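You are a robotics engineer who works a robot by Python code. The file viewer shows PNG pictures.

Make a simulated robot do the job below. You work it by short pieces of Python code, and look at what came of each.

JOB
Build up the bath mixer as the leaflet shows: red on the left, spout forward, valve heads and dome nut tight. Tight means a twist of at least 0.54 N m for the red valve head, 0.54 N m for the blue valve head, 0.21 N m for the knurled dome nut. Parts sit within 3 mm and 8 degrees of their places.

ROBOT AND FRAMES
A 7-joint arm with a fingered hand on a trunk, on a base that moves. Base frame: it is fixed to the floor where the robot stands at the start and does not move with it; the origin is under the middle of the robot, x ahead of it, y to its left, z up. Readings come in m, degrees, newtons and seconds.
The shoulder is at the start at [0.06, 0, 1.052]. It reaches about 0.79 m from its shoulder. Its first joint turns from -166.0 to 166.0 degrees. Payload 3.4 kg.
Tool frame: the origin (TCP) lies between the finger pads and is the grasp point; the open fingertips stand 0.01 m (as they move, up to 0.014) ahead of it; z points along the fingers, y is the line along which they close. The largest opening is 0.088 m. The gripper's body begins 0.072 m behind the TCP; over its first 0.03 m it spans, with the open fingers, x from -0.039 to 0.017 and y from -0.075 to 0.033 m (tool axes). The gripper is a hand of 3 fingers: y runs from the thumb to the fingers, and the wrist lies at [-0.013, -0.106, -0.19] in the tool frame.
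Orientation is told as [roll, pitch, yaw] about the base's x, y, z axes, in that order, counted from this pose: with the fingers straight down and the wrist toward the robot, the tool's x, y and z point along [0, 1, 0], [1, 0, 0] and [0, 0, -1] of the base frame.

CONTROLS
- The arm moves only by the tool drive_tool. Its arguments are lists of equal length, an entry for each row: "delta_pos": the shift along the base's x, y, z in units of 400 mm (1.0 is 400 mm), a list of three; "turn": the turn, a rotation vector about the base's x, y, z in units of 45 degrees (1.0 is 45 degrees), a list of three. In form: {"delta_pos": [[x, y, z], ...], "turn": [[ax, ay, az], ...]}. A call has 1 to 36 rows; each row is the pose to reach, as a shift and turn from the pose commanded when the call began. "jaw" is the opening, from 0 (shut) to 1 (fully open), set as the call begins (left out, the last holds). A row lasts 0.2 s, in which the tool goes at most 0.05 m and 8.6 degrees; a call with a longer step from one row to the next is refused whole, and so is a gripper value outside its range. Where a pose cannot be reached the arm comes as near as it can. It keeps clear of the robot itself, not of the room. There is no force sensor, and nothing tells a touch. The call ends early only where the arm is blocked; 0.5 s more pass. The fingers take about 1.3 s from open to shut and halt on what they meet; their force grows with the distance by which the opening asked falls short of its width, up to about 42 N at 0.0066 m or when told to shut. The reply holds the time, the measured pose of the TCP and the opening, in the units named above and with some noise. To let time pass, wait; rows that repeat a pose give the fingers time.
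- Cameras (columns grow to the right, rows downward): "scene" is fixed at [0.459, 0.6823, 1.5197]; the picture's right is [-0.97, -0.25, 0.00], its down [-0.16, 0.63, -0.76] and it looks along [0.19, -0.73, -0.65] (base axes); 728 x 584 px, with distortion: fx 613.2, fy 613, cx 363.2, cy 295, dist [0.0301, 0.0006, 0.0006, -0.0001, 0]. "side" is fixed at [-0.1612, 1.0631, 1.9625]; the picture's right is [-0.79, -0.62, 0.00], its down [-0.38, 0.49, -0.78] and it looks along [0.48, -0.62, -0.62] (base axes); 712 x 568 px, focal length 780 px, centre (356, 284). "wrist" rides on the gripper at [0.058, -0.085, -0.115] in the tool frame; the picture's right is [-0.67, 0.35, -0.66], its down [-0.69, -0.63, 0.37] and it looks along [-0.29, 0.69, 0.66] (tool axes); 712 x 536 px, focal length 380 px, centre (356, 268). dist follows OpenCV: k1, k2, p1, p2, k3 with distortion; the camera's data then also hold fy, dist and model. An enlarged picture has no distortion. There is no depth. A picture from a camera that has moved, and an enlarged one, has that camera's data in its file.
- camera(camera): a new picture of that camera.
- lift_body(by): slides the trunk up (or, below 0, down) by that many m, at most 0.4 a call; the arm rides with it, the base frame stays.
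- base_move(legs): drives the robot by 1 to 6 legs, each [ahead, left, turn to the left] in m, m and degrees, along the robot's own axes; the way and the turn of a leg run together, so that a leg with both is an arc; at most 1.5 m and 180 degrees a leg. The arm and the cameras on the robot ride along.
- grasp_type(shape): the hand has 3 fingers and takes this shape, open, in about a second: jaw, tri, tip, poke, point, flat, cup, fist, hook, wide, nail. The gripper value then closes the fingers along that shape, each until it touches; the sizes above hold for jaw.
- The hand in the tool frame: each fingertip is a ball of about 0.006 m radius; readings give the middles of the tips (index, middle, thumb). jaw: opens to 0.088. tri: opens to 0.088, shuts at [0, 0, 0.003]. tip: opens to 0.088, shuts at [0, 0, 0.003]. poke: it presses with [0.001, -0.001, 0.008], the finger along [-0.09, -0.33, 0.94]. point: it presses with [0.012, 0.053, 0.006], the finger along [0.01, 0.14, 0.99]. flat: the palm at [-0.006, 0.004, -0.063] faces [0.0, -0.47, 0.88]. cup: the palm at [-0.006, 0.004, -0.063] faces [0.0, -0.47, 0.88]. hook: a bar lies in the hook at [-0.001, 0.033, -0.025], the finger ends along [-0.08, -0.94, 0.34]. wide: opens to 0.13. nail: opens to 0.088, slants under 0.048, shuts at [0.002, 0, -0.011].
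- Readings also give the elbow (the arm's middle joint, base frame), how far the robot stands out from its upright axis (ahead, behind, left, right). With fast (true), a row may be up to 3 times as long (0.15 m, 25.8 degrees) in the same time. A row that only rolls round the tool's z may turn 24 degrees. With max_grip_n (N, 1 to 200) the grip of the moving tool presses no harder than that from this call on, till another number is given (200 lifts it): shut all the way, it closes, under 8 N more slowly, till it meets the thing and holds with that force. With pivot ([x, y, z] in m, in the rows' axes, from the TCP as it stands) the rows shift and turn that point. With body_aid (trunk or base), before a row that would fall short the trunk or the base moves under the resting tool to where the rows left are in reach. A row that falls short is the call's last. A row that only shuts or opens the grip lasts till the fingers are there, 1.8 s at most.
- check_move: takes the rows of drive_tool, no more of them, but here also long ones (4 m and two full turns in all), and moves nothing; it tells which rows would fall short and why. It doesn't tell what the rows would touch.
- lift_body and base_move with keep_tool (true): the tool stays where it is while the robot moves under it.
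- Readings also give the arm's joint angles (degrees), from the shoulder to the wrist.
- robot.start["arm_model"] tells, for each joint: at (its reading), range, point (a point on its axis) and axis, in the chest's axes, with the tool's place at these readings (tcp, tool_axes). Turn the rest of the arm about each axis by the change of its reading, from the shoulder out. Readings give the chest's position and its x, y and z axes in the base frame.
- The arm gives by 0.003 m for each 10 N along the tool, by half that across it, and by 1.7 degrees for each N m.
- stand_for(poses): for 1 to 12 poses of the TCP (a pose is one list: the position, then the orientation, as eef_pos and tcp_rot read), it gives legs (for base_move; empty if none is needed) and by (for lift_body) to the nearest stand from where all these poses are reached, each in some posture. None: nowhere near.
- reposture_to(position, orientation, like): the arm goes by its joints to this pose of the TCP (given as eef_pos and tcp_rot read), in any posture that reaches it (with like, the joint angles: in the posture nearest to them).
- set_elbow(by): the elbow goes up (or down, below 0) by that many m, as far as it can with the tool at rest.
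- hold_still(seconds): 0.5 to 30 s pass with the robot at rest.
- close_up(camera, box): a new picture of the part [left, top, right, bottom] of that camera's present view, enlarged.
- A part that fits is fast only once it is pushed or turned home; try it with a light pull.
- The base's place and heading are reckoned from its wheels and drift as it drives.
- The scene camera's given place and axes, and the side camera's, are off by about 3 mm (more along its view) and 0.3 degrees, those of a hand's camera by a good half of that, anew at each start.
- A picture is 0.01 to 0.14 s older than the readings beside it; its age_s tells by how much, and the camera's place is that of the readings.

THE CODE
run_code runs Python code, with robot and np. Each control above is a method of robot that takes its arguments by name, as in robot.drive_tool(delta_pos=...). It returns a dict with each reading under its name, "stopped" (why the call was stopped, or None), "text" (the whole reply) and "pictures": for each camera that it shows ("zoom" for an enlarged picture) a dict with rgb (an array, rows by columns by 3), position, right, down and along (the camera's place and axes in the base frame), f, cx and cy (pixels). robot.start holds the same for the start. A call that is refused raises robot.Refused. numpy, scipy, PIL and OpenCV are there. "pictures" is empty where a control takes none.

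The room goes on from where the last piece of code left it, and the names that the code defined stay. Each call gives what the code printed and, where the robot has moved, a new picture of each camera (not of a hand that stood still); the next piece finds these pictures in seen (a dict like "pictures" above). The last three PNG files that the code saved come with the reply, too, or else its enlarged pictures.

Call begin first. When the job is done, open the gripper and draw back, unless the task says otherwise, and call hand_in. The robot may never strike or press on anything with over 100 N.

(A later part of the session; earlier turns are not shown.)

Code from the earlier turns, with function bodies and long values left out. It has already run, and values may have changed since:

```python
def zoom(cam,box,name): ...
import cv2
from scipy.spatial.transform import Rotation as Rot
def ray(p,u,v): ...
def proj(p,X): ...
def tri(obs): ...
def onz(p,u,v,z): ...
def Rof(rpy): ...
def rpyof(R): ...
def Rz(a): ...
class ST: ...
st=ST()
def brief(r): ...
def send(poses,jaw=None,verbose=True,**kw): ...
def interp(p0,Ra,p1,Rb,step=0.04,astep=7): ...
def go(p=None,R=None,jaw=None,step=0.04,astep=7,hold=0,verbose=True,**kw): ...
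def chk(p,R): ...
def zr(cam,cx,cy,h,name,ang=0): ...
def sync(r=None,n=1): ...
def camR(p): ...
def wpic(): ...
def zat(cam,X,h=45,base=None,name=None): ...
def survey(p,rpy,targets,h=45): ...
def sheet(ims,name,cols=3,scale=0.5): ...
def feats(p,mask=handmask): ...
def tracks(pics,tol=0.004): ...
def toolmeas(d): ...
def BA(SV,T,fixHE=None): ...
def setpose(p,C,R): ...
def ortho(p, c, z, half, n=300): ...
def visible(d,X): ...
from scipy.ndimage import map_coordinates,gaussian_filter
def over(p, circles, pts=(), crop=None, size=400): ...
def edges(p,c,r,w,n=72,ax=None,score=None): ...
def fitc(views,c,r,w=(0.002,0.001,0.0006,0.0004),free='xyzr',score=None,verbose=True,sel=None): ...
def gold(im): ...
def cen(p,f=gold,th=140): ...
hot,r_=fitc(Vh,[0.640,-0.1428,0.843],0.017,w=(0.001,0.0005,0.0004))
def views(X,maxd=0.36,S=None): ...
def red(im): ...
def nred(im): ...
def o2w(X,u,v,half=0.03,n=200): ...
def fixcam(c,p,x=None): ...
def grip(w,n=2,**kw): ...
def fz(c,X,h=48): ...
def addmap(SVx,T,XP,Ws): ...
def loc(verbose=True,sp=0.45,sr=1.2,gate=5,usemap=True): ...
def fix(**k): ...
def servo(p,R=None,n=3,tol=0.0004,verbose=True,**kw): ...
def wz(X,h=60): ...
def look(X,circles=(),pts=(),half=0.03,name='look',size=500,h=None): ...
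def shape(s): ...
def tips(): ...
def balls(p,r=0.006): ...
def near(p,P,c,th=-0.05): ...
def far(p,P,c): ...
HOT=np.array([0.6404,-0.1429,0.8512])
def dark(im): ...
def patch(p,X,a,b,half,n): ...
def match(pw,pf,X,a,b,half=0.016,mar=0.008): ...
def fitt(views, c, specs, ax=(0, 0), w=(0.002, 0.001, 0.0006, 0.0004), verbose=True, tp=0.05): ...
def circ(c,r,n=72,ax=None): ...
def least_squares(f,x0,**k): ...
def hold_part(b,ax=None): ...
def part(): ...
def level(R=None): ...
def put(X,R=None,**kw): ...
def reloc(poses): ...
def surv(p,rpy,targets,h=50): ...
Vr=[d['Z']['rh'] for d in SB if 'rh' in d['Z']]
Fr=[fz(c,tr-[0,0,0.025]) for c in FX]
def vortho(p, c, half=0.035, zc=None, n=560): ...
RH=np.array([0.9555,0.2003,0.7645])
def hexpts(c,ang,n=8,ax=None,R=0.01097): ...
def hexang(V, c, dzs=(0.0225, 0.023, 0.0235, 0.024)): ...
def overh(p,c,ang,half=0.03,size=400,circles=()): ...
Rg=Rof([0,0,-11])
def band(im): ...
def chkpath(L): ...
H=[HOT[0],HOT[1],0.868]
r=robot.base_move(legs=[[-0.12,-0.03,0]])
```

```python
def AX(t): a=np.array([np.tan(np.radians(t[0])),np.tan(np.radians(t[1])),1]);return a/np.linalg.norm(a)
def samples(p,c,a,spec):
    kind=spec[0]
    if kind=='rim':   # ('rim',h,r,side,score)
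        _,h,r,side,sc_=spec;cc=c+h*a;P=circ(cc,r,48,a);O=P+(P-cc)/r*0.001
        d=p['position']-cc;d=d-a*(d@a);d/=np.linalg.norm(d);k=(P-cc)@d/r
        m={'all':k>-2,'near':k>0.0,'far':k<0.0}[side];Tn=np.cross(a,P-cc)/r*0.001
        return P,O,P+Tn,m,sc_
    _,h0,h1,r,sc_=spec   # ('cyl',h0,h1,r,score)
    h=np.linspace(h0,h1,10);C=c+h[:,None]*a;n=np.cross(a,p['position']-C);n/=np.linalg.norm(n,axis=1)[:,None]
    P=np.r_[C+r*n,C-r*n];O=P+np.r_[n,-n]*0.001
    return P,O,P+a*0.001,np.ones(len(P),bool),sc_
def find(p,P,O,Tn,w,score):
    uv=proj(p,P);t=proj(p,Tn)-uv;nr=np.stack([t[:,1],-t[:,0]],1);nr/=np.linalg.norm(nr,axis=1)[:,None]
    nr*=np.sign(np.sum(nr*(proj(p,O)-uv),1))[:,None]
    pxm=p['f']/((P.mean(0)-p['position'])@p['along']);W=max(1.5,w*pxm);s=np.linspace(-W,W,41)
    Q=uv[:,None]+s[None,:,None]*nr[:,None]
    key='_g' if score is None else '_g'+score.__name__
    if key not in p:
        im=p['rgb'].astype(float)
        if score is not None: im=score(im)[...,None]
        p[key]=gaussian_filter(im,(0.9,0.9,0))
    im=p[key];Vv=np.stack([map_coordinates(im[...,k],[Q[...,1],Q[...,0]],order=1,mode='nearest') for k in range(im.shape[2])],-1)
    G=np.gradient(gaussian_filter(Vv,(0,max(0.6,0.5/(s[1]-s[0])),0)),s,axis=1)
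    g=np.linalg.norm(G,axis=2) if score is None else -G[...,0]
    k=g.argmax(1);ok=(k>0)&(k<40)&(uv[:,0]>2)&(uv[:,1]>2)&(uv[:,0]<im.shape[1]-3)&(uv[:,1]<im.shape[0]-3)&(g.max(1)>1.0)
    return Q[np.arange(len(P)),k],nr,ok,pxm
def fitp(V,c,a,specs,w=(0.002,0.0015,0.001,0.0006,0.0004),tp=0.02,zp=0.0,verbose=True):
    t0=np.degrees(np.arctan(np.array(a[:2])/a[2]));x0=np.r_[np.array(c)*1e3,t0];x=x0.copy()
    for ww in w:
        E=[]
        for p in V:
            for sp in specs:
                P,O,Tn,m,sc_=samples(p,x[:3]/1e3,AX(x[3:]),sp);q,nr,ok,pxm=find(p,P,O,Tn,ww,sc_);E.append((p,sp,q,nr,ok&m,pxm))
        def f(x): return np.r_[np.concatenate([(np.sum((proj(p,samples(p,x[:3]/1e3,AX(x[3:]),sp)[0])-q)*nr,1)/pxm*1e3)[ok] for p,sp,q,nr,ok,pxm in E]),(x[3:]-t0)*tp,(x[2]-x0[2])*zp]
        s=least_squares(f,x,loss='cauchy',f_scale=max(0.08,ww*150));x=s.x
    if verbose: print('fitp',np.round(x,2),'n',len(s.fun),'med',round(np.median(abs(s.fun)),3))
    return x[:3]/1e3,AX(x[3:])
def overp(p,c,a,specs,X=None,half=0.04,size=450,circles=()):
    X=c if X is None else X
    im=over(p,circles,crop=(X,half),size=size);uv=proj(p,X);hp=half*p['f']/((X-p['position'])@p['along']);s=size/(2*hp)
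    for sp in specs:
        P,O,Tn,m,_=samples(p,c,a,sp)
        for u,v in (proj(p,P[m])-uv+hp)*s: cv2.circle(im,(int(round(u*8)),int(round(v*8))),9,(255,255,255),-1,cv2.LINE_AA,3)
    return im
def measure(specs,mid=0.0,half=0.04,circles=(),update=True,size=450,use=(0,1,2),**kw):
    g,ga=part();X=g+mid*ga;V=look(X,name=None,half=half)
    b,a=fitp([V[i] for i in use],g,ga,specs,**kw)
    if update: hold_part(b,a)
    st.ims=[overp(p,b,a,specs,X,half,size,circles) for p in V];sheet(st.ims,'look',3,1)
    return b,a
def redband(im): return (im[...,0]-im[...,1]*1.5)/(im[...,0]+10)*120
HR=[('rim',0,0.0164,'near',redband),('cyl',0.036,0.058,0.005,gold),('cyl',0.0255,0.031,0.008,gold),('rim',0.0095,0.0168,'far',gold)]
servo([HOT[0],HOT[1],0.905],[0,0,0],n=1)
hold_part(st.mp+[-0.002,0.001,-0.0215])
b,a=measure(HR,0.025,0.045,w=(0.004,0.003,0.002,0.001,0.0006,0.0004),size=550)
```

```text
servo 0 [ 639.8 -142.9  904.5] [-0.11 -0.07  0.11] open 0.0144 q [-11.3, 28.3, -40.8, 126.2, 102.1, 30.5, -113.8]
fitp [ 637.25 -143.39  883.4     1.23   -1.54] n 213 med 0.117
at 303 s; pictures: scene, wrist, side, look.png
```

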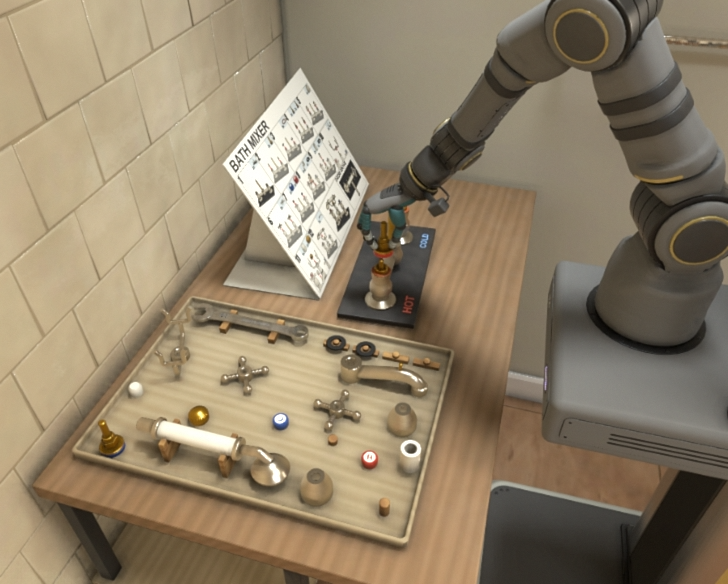

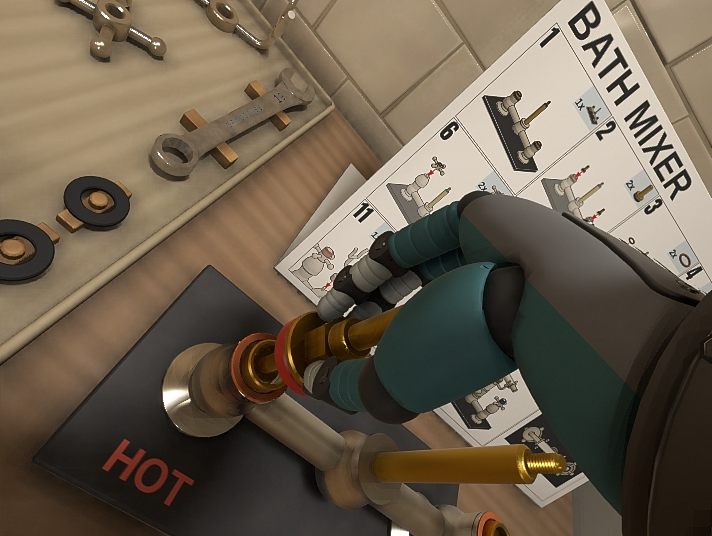

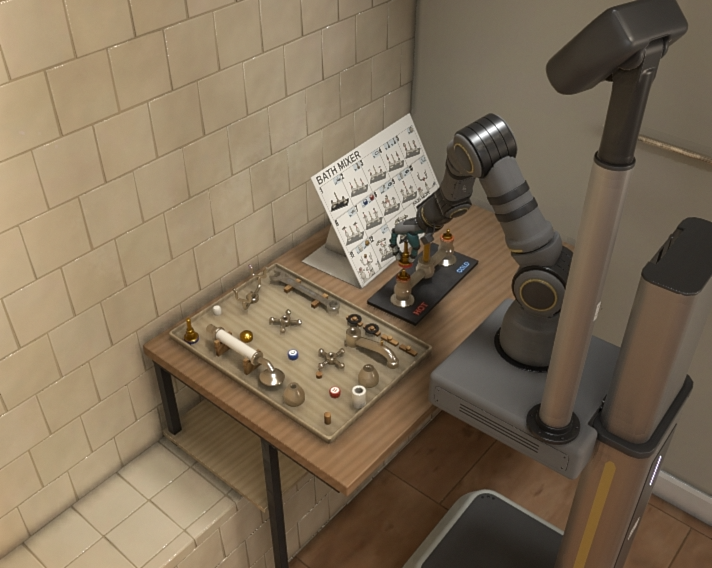

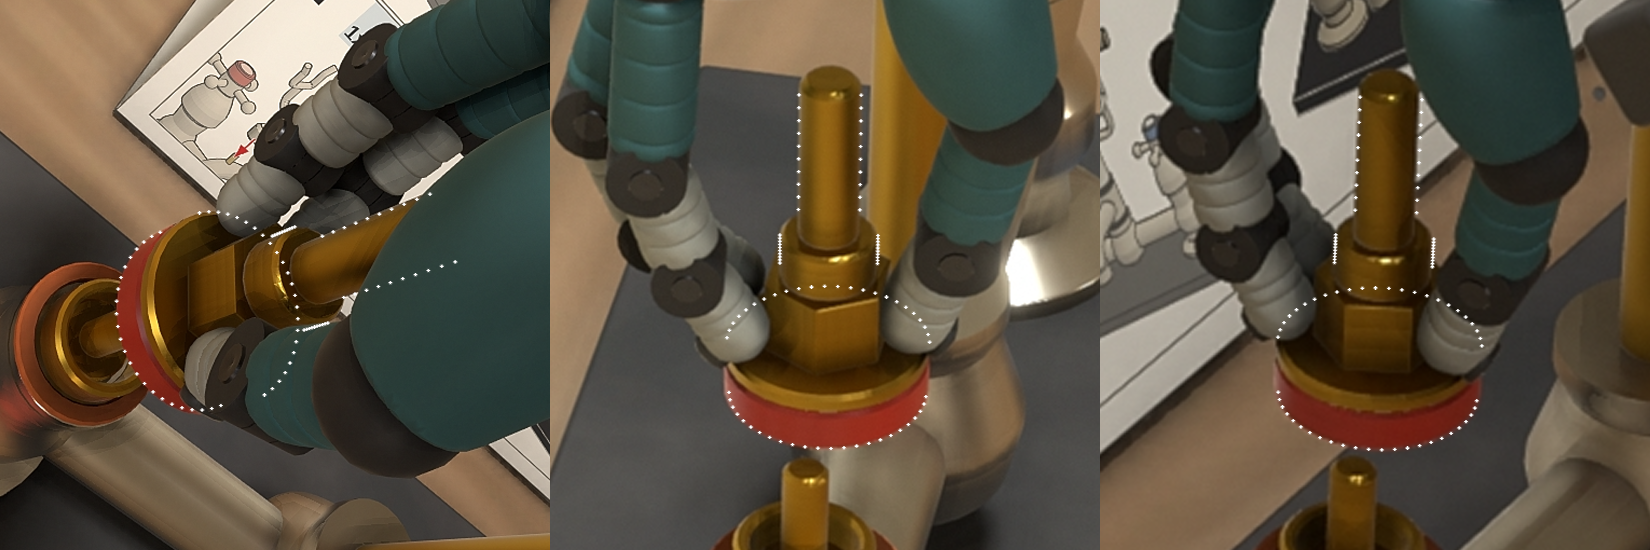

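```python
RL=level(Rz(30)@st.R)
put([HOT[0],HOT[1],0.874],RL,n=2,step=0.01)
b,a=measure(HR,0.025,0.045,size=400);i1=st.ims
RL=level()
put([HOT[0],HOT[1],0.8695],RL,n=2,step=0.004)
put([HOT[0],HOT[1],0.8545],RL,n=2,step=0.002)
b,a=measure(HR,0.015,0.035,size=400,circles=[(hot,0.017)]);sheet(i1+st.ims,'look',3,1);print(st.last['fingertips'])
```

```text
servo 1 [ 641.4 -140.6  894.4] [-1.43 -1.33 30.15] open 0.0144 q [-2.0, 36.3, -38.5, 116.6, 88.2, 51.7, -128.7]
fitp [ 640.27 -142.36  873.86   -0.33    0.  ] n 217 med 0.108
servo 1 [ 641.9 -141.7  890.1] [-1.35 -1.08 30.14] open 0.0144 q [-1.6, 37.3, -38.2, 116.0, 88.4, 51.7, -128.8]
servo 1 [ 641.5 -141.4  875.3] [-1.31 -1.07 30.15] open 0.0144 q [-0.4, 39.7, -36.6, 115.7, 91.0, 51.5, -131.3]
fitp [ 639.96 -143.25  854.36   -0.17    0.18] n 218 med 0.144
[[0.0082, 0.0112, 0.0043], [-0.0064, 0.0155, 0.0049], [-0.0027, -0.0166, 0.0028]]
at 309 s; pictures: scene, wrist, side, look.png
```

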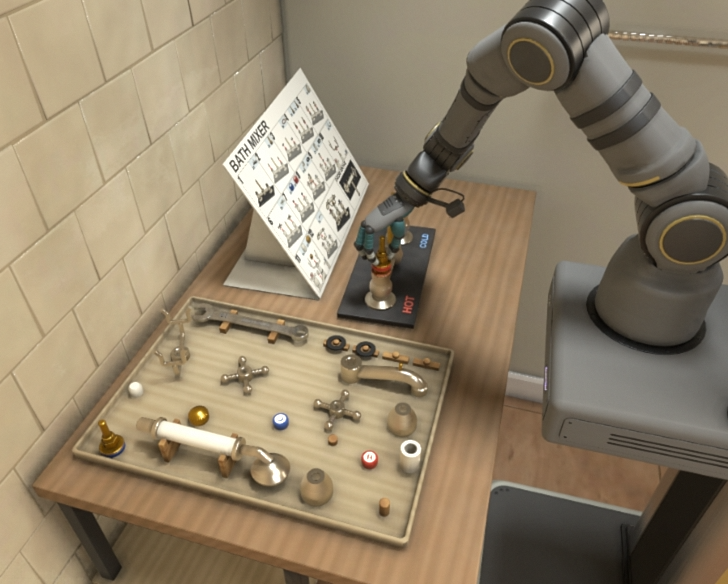

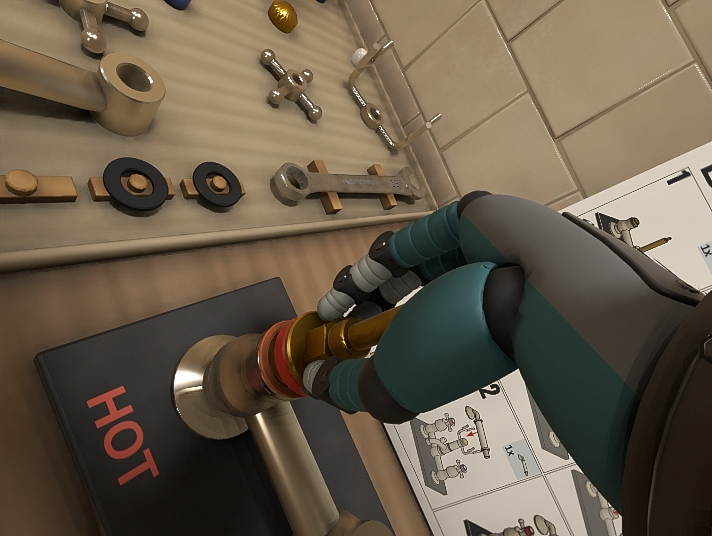

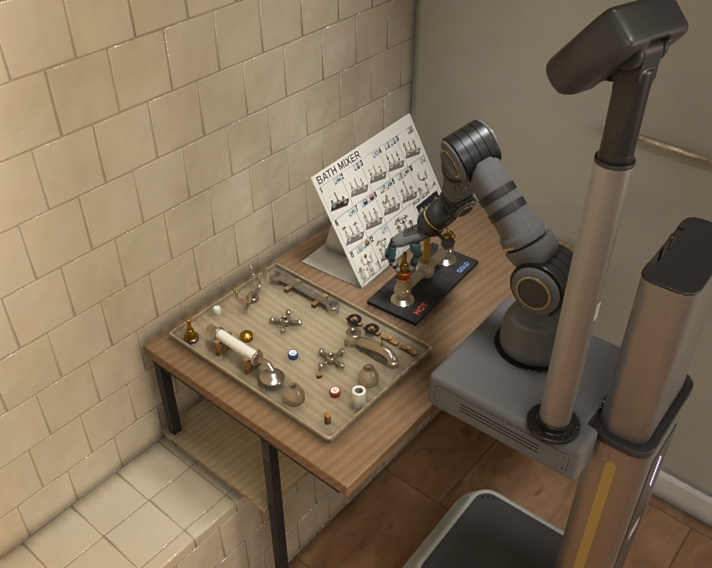

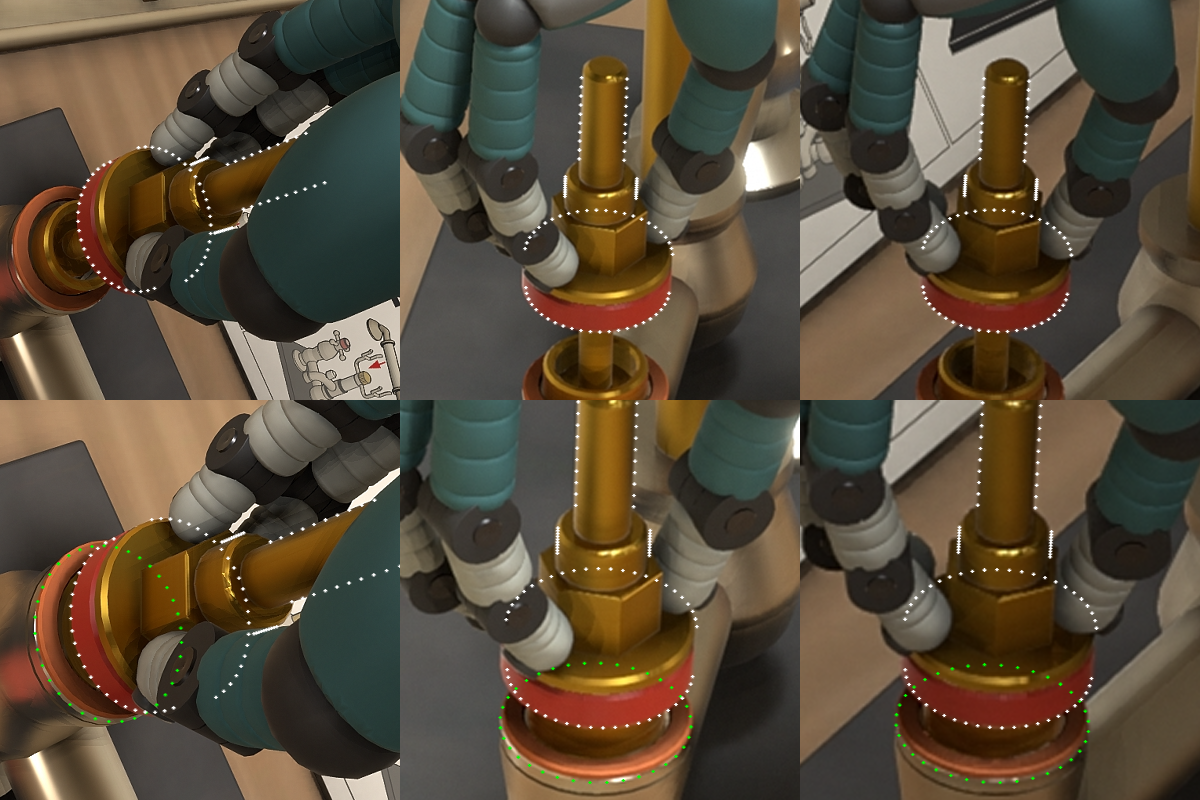

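```python
go(st.p+[0.0004,0.0003,0],verbose=False)
for i in range(5):
    go(st.p-[0,0,0.0015],hold=1,verbose=False);loc()
    if st.mp[2]-st.p[2]>0.0018:break
b,a=measure(HR,0.015,0.035,size=450,circles=[(hot,0.017)],update=False);print(part(),st.last['fingertips'])
```

```text
loc n 46 corr [-0.4 -0.8 -0.1] p [ 642.4 -140.1  874. ] rpy [-1.33 -1.06 30.16] err [0.5 1.  0.2]
loc n 42 corr [-0.5 -0.5  0.5] p [ 641.1 -140.7  872.3] rpy [-1.35 -0.94 30.12] err [-0.8  0.4 -0. ]
loc n 42 corr [-0.6 -0.7  0.5] p [ 641.3 -140.5  872.3] rpy [-1.4  -0.99 30.15] err [-0.6  0.6  1.5]
loc n 40 corr [-0.6 -0.6  0.5] p [ 641.4 -140.5  872.3] rpy [-1.4  -0.96 30.13] err [-0.5  0.5  3. ]
fitp [ 640.5  -142.39  849.71    0.22   -0.7 ] n 221 med 0.147
(array([ 0.6399, -0.1424,  0.8514]), array([-0.0021,  0.0054,  1.    ])) [[0.0065, 0.0088, 0.0036], [-0.0074, 0.0112, 0.003], [-0.0017, -0.015, 0.0024]]
at 312 s; pictures: scene, wrist, side, look.png
```

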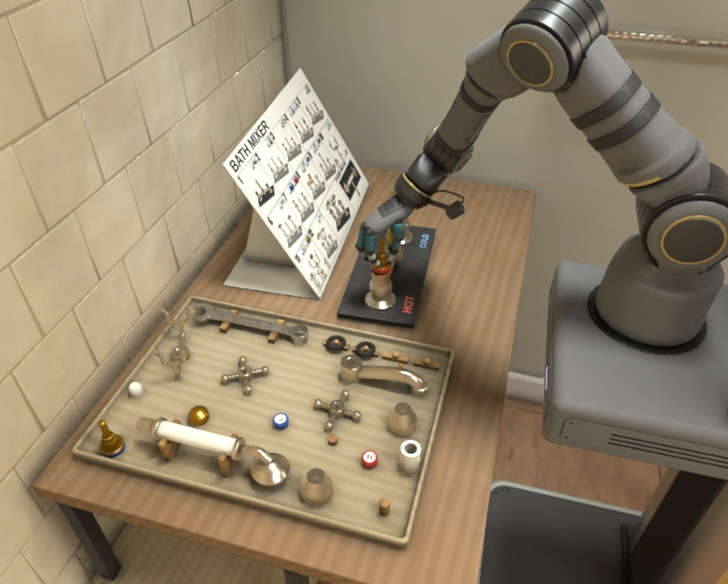

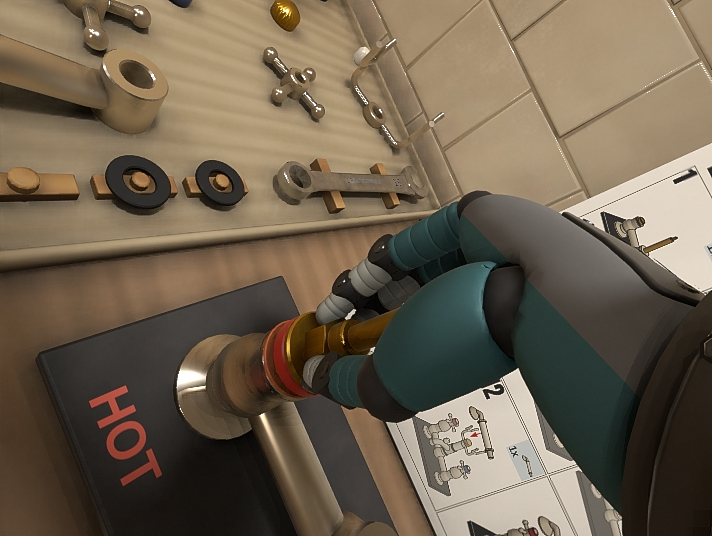

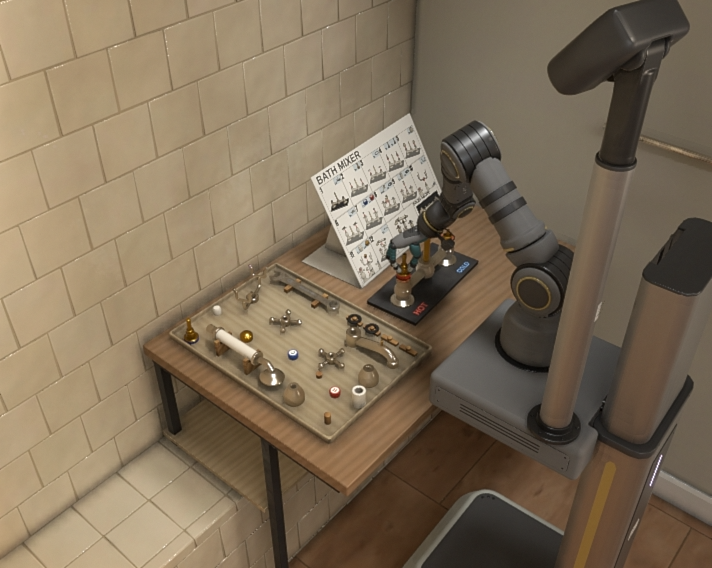

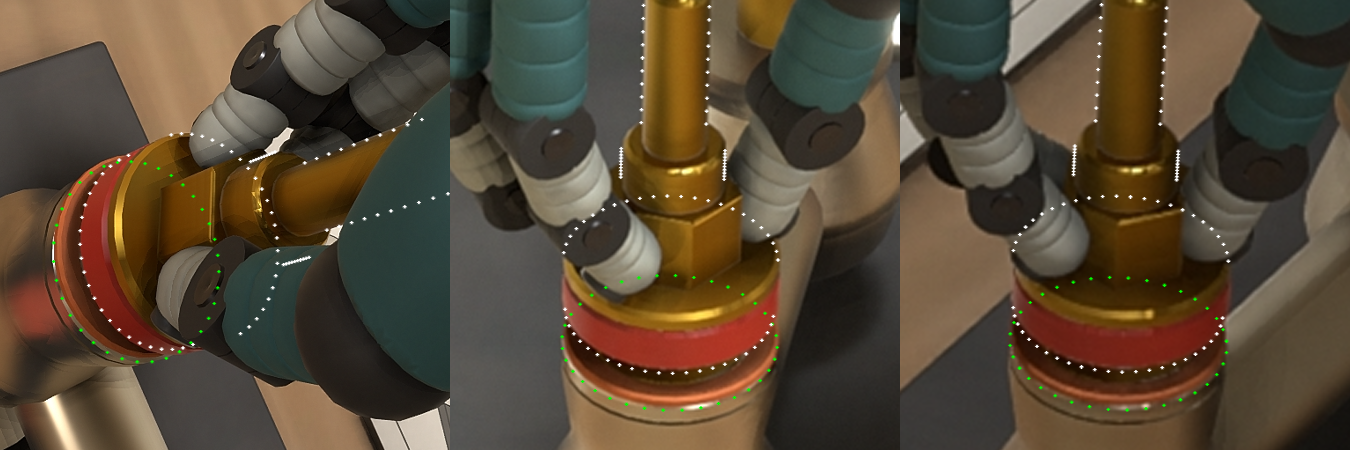

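```python
def turn(c,ang,dz=0.0,astep=6,hold=1,verbose=True,**kw):
    n=max(1,int(np.ceil(abs(ang)/astep)));c=np.array([c[0],c[1],0]);P=[]
    for i in range(1,n+1):
        R=Rz(ang*i/n);P.append((c+R@(st.p-c)+[0,0,dz*i/n],R@st.R))
    P+=[P[-1]]*hold
    while P:
        r=send(P[:36],verbose=False,**kw);P=P[36:]
        if r['stopped']:break
    if verbose: print('turn cmd',np.round(st.p*1e3,1),np.round(rpyof(st.R),1),'got',np.array(r['eef_pos'])*1e3,r['tcp_rot'],r['opening'],r['joint angles'])
    return r
go(st.p+[0,0,0.001],verbose=False)
for k in range(3):
    turn(HOT,-30,-0.0002);loc();print(st.last['fingertips'])
def headpose(c,z,specs,half=0.035,size=450,use=(0,1,2)):
    g=np.array([c[0],c[1],z]);X=g+[0,0,0.015];V=look(X,name=None,half=half)
    b,a=fitp([V[i] for i in use],g,[0,0,1],specs,w=(0.0015,0.001,0.0006,0.0004))
    st.ims=[overp(p,b,a,specs[:1],X,half,size) for p in V];sheet(st.ims,'look',3,1);return b,a
headpose(HOT,0.849,HR)
```

```text
turn cmd [ 642.6 -142.1  870.1] [-1.3 -1.1  0.1] got [ 642.  -139.2  872.3] [-1.3, -1.0, 0.2] 0.0115 [-8.4, 34.1, -36.2, 126.0, 116.2, 31.7, -126.4]
loc n 102 corr [ 0.3 -0.   0.3] p [ 642.2 -139.9  872. ] rpy [-1.33 -0.99  0.27] err [-0.4  2.2  1.9]
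[[0.0066, 0.0082, 0.0028], [-0.0074, 0.0112, 0.003], [-0.0029, -0.0141, 0.002]]
turn cmd [ 642.7 -143.3  869.9] [ -1.3  -1.1 -29.9] got [ 644.6 -139.3  871.8] [-1.2, -0.7, -29.9] 0.0117 [-24.6, 35.5, -42.5, 128.1, 147.9, 13.5, -121.5]
loc n 105 corr [ 0.3 -0.3  0.3] p [ 643.6 -140.5  872.1] rpy [ -1.28  -0.71 -29.74] err [0.9 2.8 2.1]
[[0.0066, 0.0082, 0.0028], [-0.0083, 0.0115, 0.0021], [-0.0029, -0.0141, 0.002]]
turn cmd [ 642.2 -144.4  869.7] [ -1.3  -1.1 -59.9] got [ 644.1 -139.7  872.2] [-1.1, -1.0, -59.9] 0.0118 [-34.9, 41.5, -45.8, 121.6, 147.4, -9.4, -86.9]
loc n 74 corr [ 0.3 -0.9  0.2] p [ 643.5 -141.8  872.1] rpy [ -1.08  -1.04 -60.  ] err [1.2 2.6 2.3]
[[0.0066, 0.0082, 0.0028], [-0.0074, 0.0119, 0.0032], [-0.0023, -0.0149, 0.0021]]
fitp [ 640.87 -142.93  848.92    0.52   -0.99] n 208 med 0.156
at 318 s; pictures: scene, wrist, side, look.png
```

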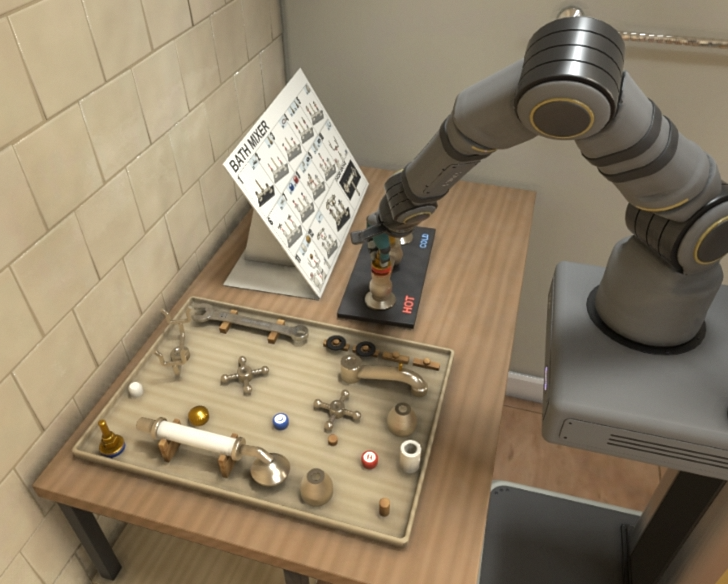

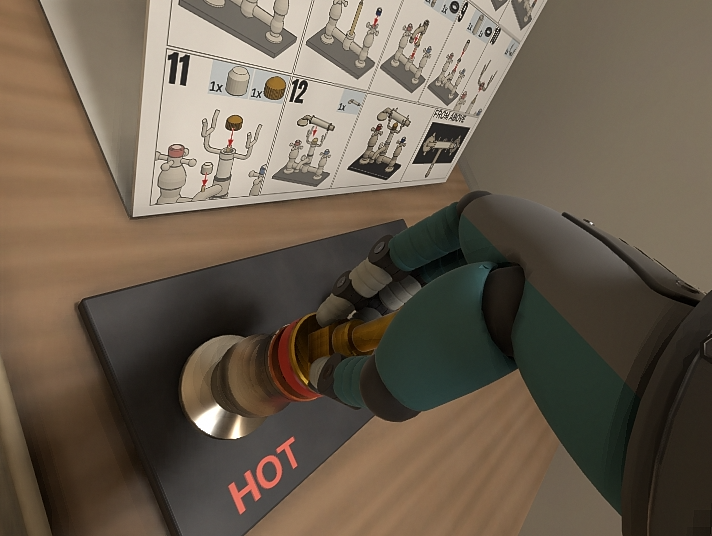

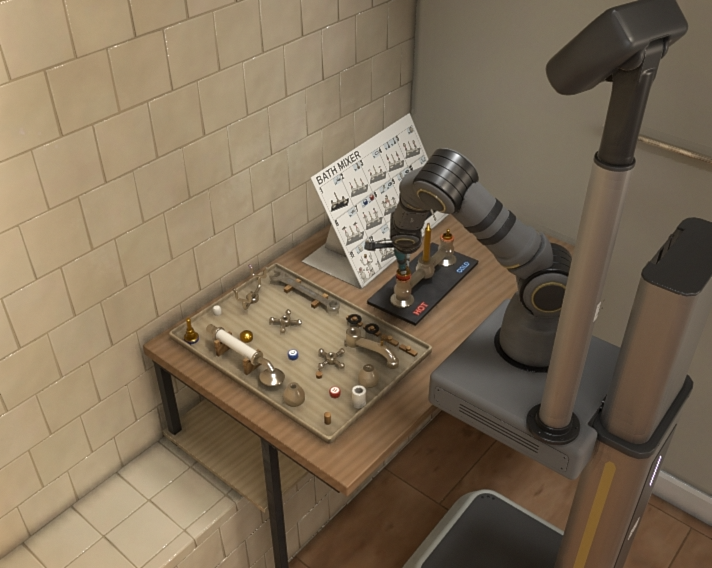

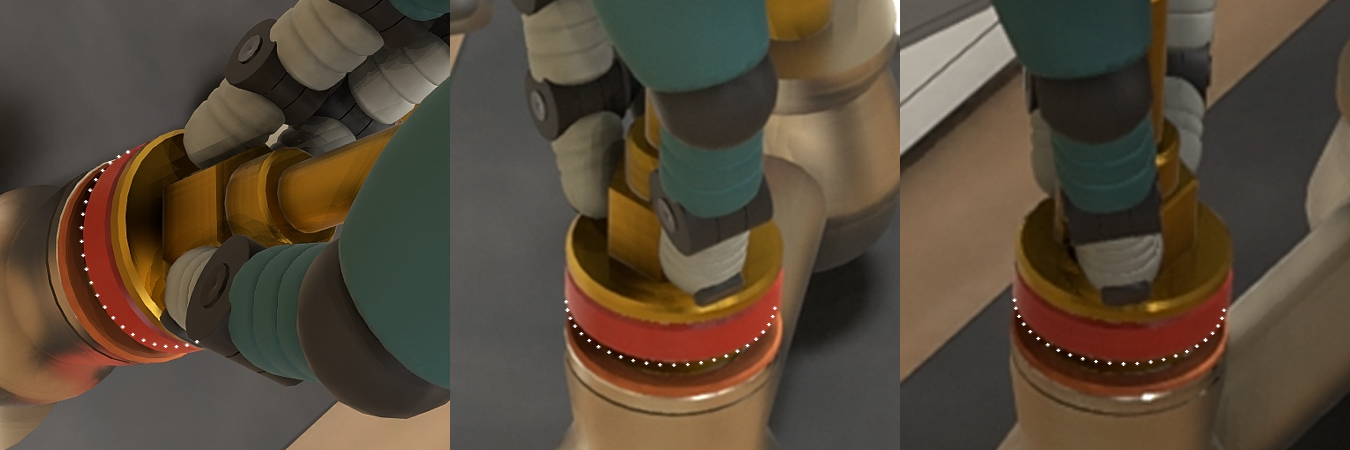

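```python
turn(HOT,-30,-0.0002);loc()
grip(0.04,n=3);fix()
go([HOT[0],HOT[1],0.876],[0,0,-90],hold=0,verbose=False)
turn(HOT,90,astep=8);fix()
b,a=headpose(HOT,0.8487,HR)
ha=hexang(st.V,b,dzs=(0.0235,0.024,0.0245));print(ha)
sheet([overh(p,b+[0,0,ha[1]],ha[0],half=0.035,size=450,circles=[(b,0.0164)]) for p in st.V],'look',3,1)
```

```text
turn cmd [ 641.2 -145.1  869.5] [ -1.3  -1.1 -89.9] got [ 644.3 -142.7  872.2] [-1.0, -1.0, -89.7] 0.0119 [-20.3, 40.9, -27.7, 108.6, 146.5, -38.6, -64.5]
loc n 44 corr [ 0.  -0.3  0.1] p [ 643.3 -143.3  871.9] rpy [ -1.03  -0.92 -89.76] err [2.  1.7 2.3]
loc n 52 corr [0.1 0.3 0.1] p [ 642.1 -143.   869.9] rpy [ -1.2   -0.97 -89.8 ] err [0.9 2.1 0.4]
turn cmd [ 640.4 -142.9  876. ] [-0.  0. -0.] got [ 641.7 -142.2  876.3] [-0.1, -0.1, -0.1] 0.0414 [-32.7, 55.6, -65.3, 125.2, 117.2, 54.1, -106.8]
loc n 111 corr [-1.2 -0.7  0.3] p [ 640.1 -144.4  876.5] rpy [-0.11  0.03 -0.33] err [-0.3 -1.5  0.5]
fitp [ 639.74 -142.3   850.32    0.49   -0.89] n 240 med 0.157
(np.float64(-26.0), 0.024)
at 324 s; pictures: scene, wrist, side, look.png
```

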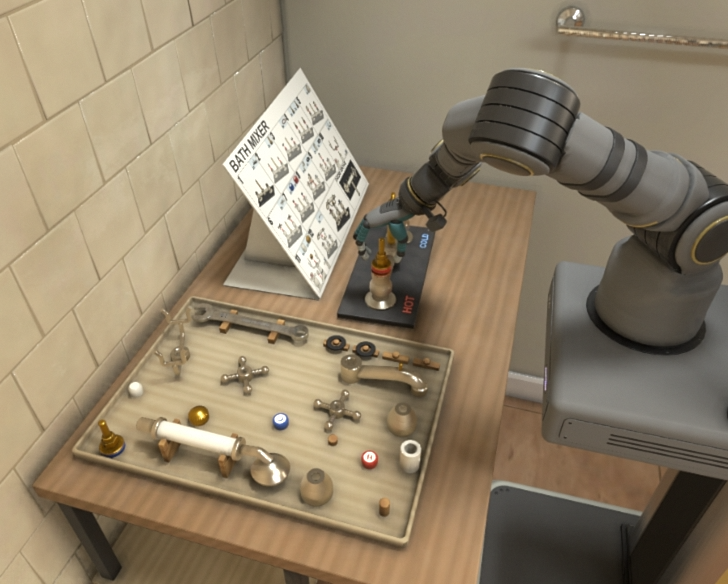

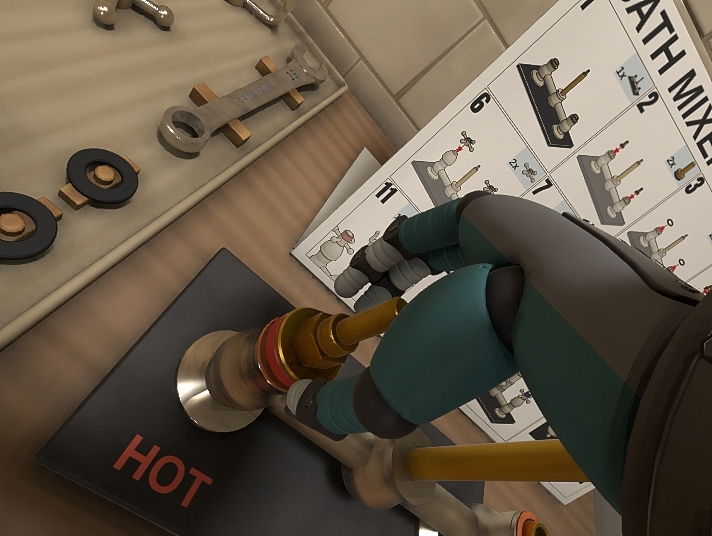

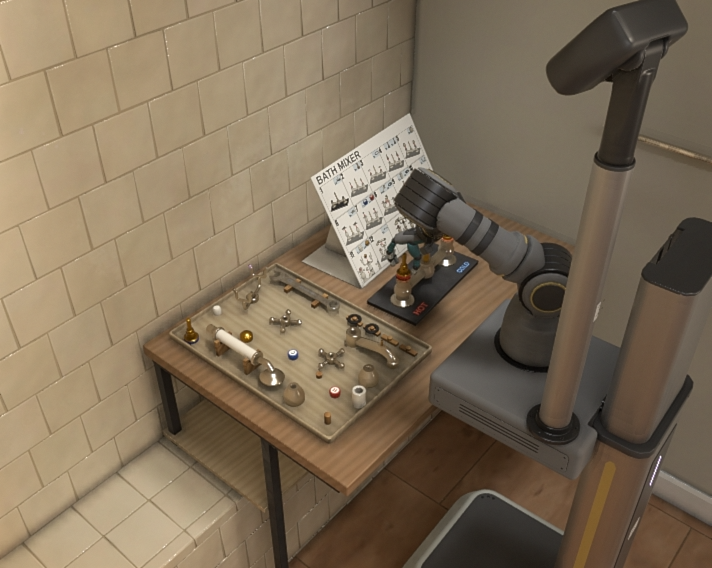

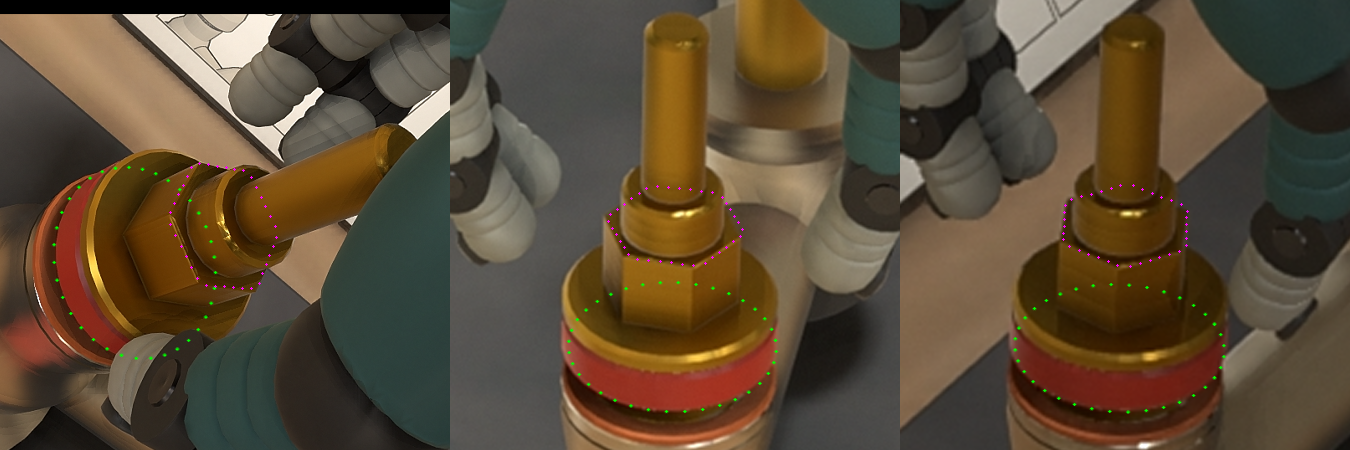

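```python
HT=[('rim',0.0613,0.0037,'all',None),('cyl',0.036,0.058,0.0049,gold),('cyl',0.0265,0.031,0.008,gold)]
def calib_top(Vs,c): return fitp(Vs,c,[0,0,1],HT,w=(0.001,0.0006,0.0004),tp=0.3)
print('tray ref');calib_top([Vr[i] for i in(0,1,3,4)]+Fr,RH)
V=st.V
b,a=fitp(V[1:],np.array([HOT[0],HOT[1],0.850]),[0,0,1],HT,w=(0.0015,0.001,0.0006,0.0004),tp=0.1)
c=np.array([HOT[0],HOT[1],0.875])
sheet([vortho(p,c,0.042,n=672) for p in V[1:]],'look',2,1)
```

```text
tray ref
fitp [953.69 201.39 765.1    1.97  -1.13] n 500 med 0.188
fitp [ 640.09 -143.56  850.45    0.27    0.76] n 178 med 0.109
at 324 s; pictures: look.png
```

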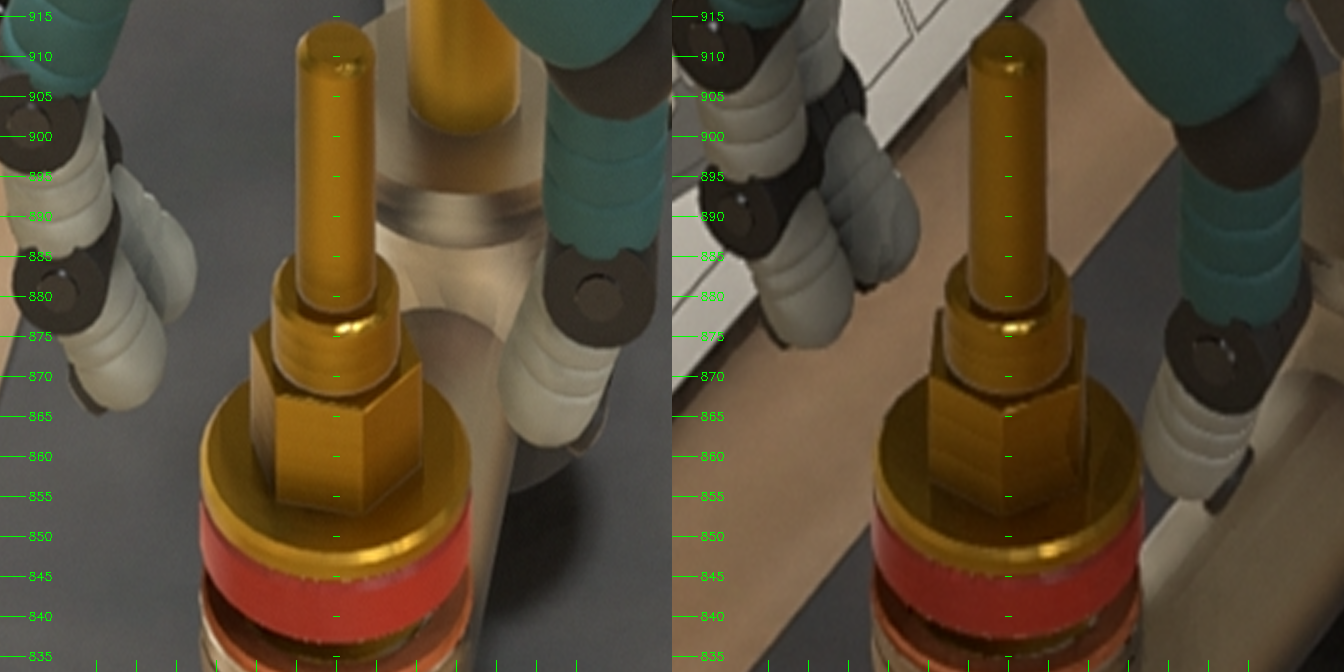

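```python
def vpatch(p,c,hw,hh,res=0.0001):
    d=(p['position']-c);d[2]=0;d/=np.linalg.norm(d);a=np.cross([0,0,1],d)
    A,B=np.meshgrid(np.arange(-hw,hw+1e-9,res),-np.arange(-hh,hh+1e-9,res))
    uv=proj(p,c+A.reshape(-1,1)*a+B.reshape(-1,1)*np.array([0,0,1])).reshape(*A.shape,2).astype(np.float32)
    return cv2.remap(p['rgb'],uv[...,0],uv[...,1],cv2.INTER_CUBIC)
TPL=[vpatch(p,np.array([HOT[0],HOT[1],0.880]),0.0085,0.007) for p in V[1:]]   # collar of the head, bottom at 850.0
def headz(c,z=0.848,save=True):
    out=[];ims=[]
    for cam,t in zip(('scene','side'),TPL):
        X=np.array([c[0],c[1],z+0.030]);p=fz(cam,X);B=vpatch(p,X,0.0115,0.013)
        m=cv2.matchTemplate(B.astype(np.float32),t.astype(np.float32),cv2.TM_CCOEFF_NORMED);_,s,_,(i,j)=cv2.minMaxLoc(m)
        out.append((round(z*1e3-(j-(m.shape[0]-1)/2)*0.1,1),round((i-(m.shape[1]-1)/2)*0.1,1),round(s,2)));ims.append(vortho(p,X-[0,0,0.005],0.042,n=480))
    if save: sheet(ims,'look',2,1)
    print('head bottom z, dx, score',out);return out
def stroke(c,yaw0,ang,zb,force=15,dz=-0.001,press=0.0015):
    R=Rof([0,0,yaw0]);cur=rpyof(st.R)[2]
    turn(c,yaw0-cur,astep=8,verbose=False,hold=0)
    servo(np.array([c[0],c[1],zb+0.0225])+R@[0,0.0015,0],R,n=2,step=0.004,verbose=False)
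    r=grip(0.0,n=2,max_grip_n=force);print('grip',r['opening'],r['fingertips'])
    go(st.p-[0,0,press],verbose=False)
    turn(c,-ang,dz);loc();print(st.last['fingertips'])
def release(c,back=0):
    grip(0.04,n=2);fix(verbose=False)
    go([c[0],c[1],st.p[2]+0.003],[0,0,rpyof(st.R)[2]],verbose=False)
    turn(c,back-rpyof(st.R)[2],astep=8,verbose=False);fix(verbose=False)
stroke(HOT,34,120,0.850);release(HOT);headz(HOT)
V=look(HOT+[0,0,0.02],name=None);print(hexang(V,np.array([HOT[0],HOT[1],0.849]),dzs=(0.023,0.024,0.025)),st.last['elbow'])
```

```text
grip 0.0145 [[0.0069, 0.0115, 0.0025], [-0.0067, 0.0114, 0.0035], [0.0001, -0.0156, 0.0025]]
turn cmd [ 640.8 -144.1  870.1] [  0.1   0.1 -85.9] got [ 643.5 -141.   871.2] [0.1, -0.4, -86.3] 0.0133 [-16.1, 38.3, -23.0, 111.6, 138.0, -36.0, -60.3]
loc n 49 corr [0.  0.1 0.5] p [ 642.7 -142.6  871.2] rpy [  0.02  -0.43 -86.16] err [1.9 1.5 1. ]
[[0.0078, 0.0106, 0.0029], [-0.008, 0.011, 0.0032], [-0.0001, -0.0137, 0.0023]]
head bottom z, dx, score [(849.5, 0.0, 0.99), (849.5, 0.0, 0.97)]
(np.float64(27.0), 0.024) [0.4529, 0.0924, 1.2331]
at 340 s; pictures: scene, wrist, side, look.png
```

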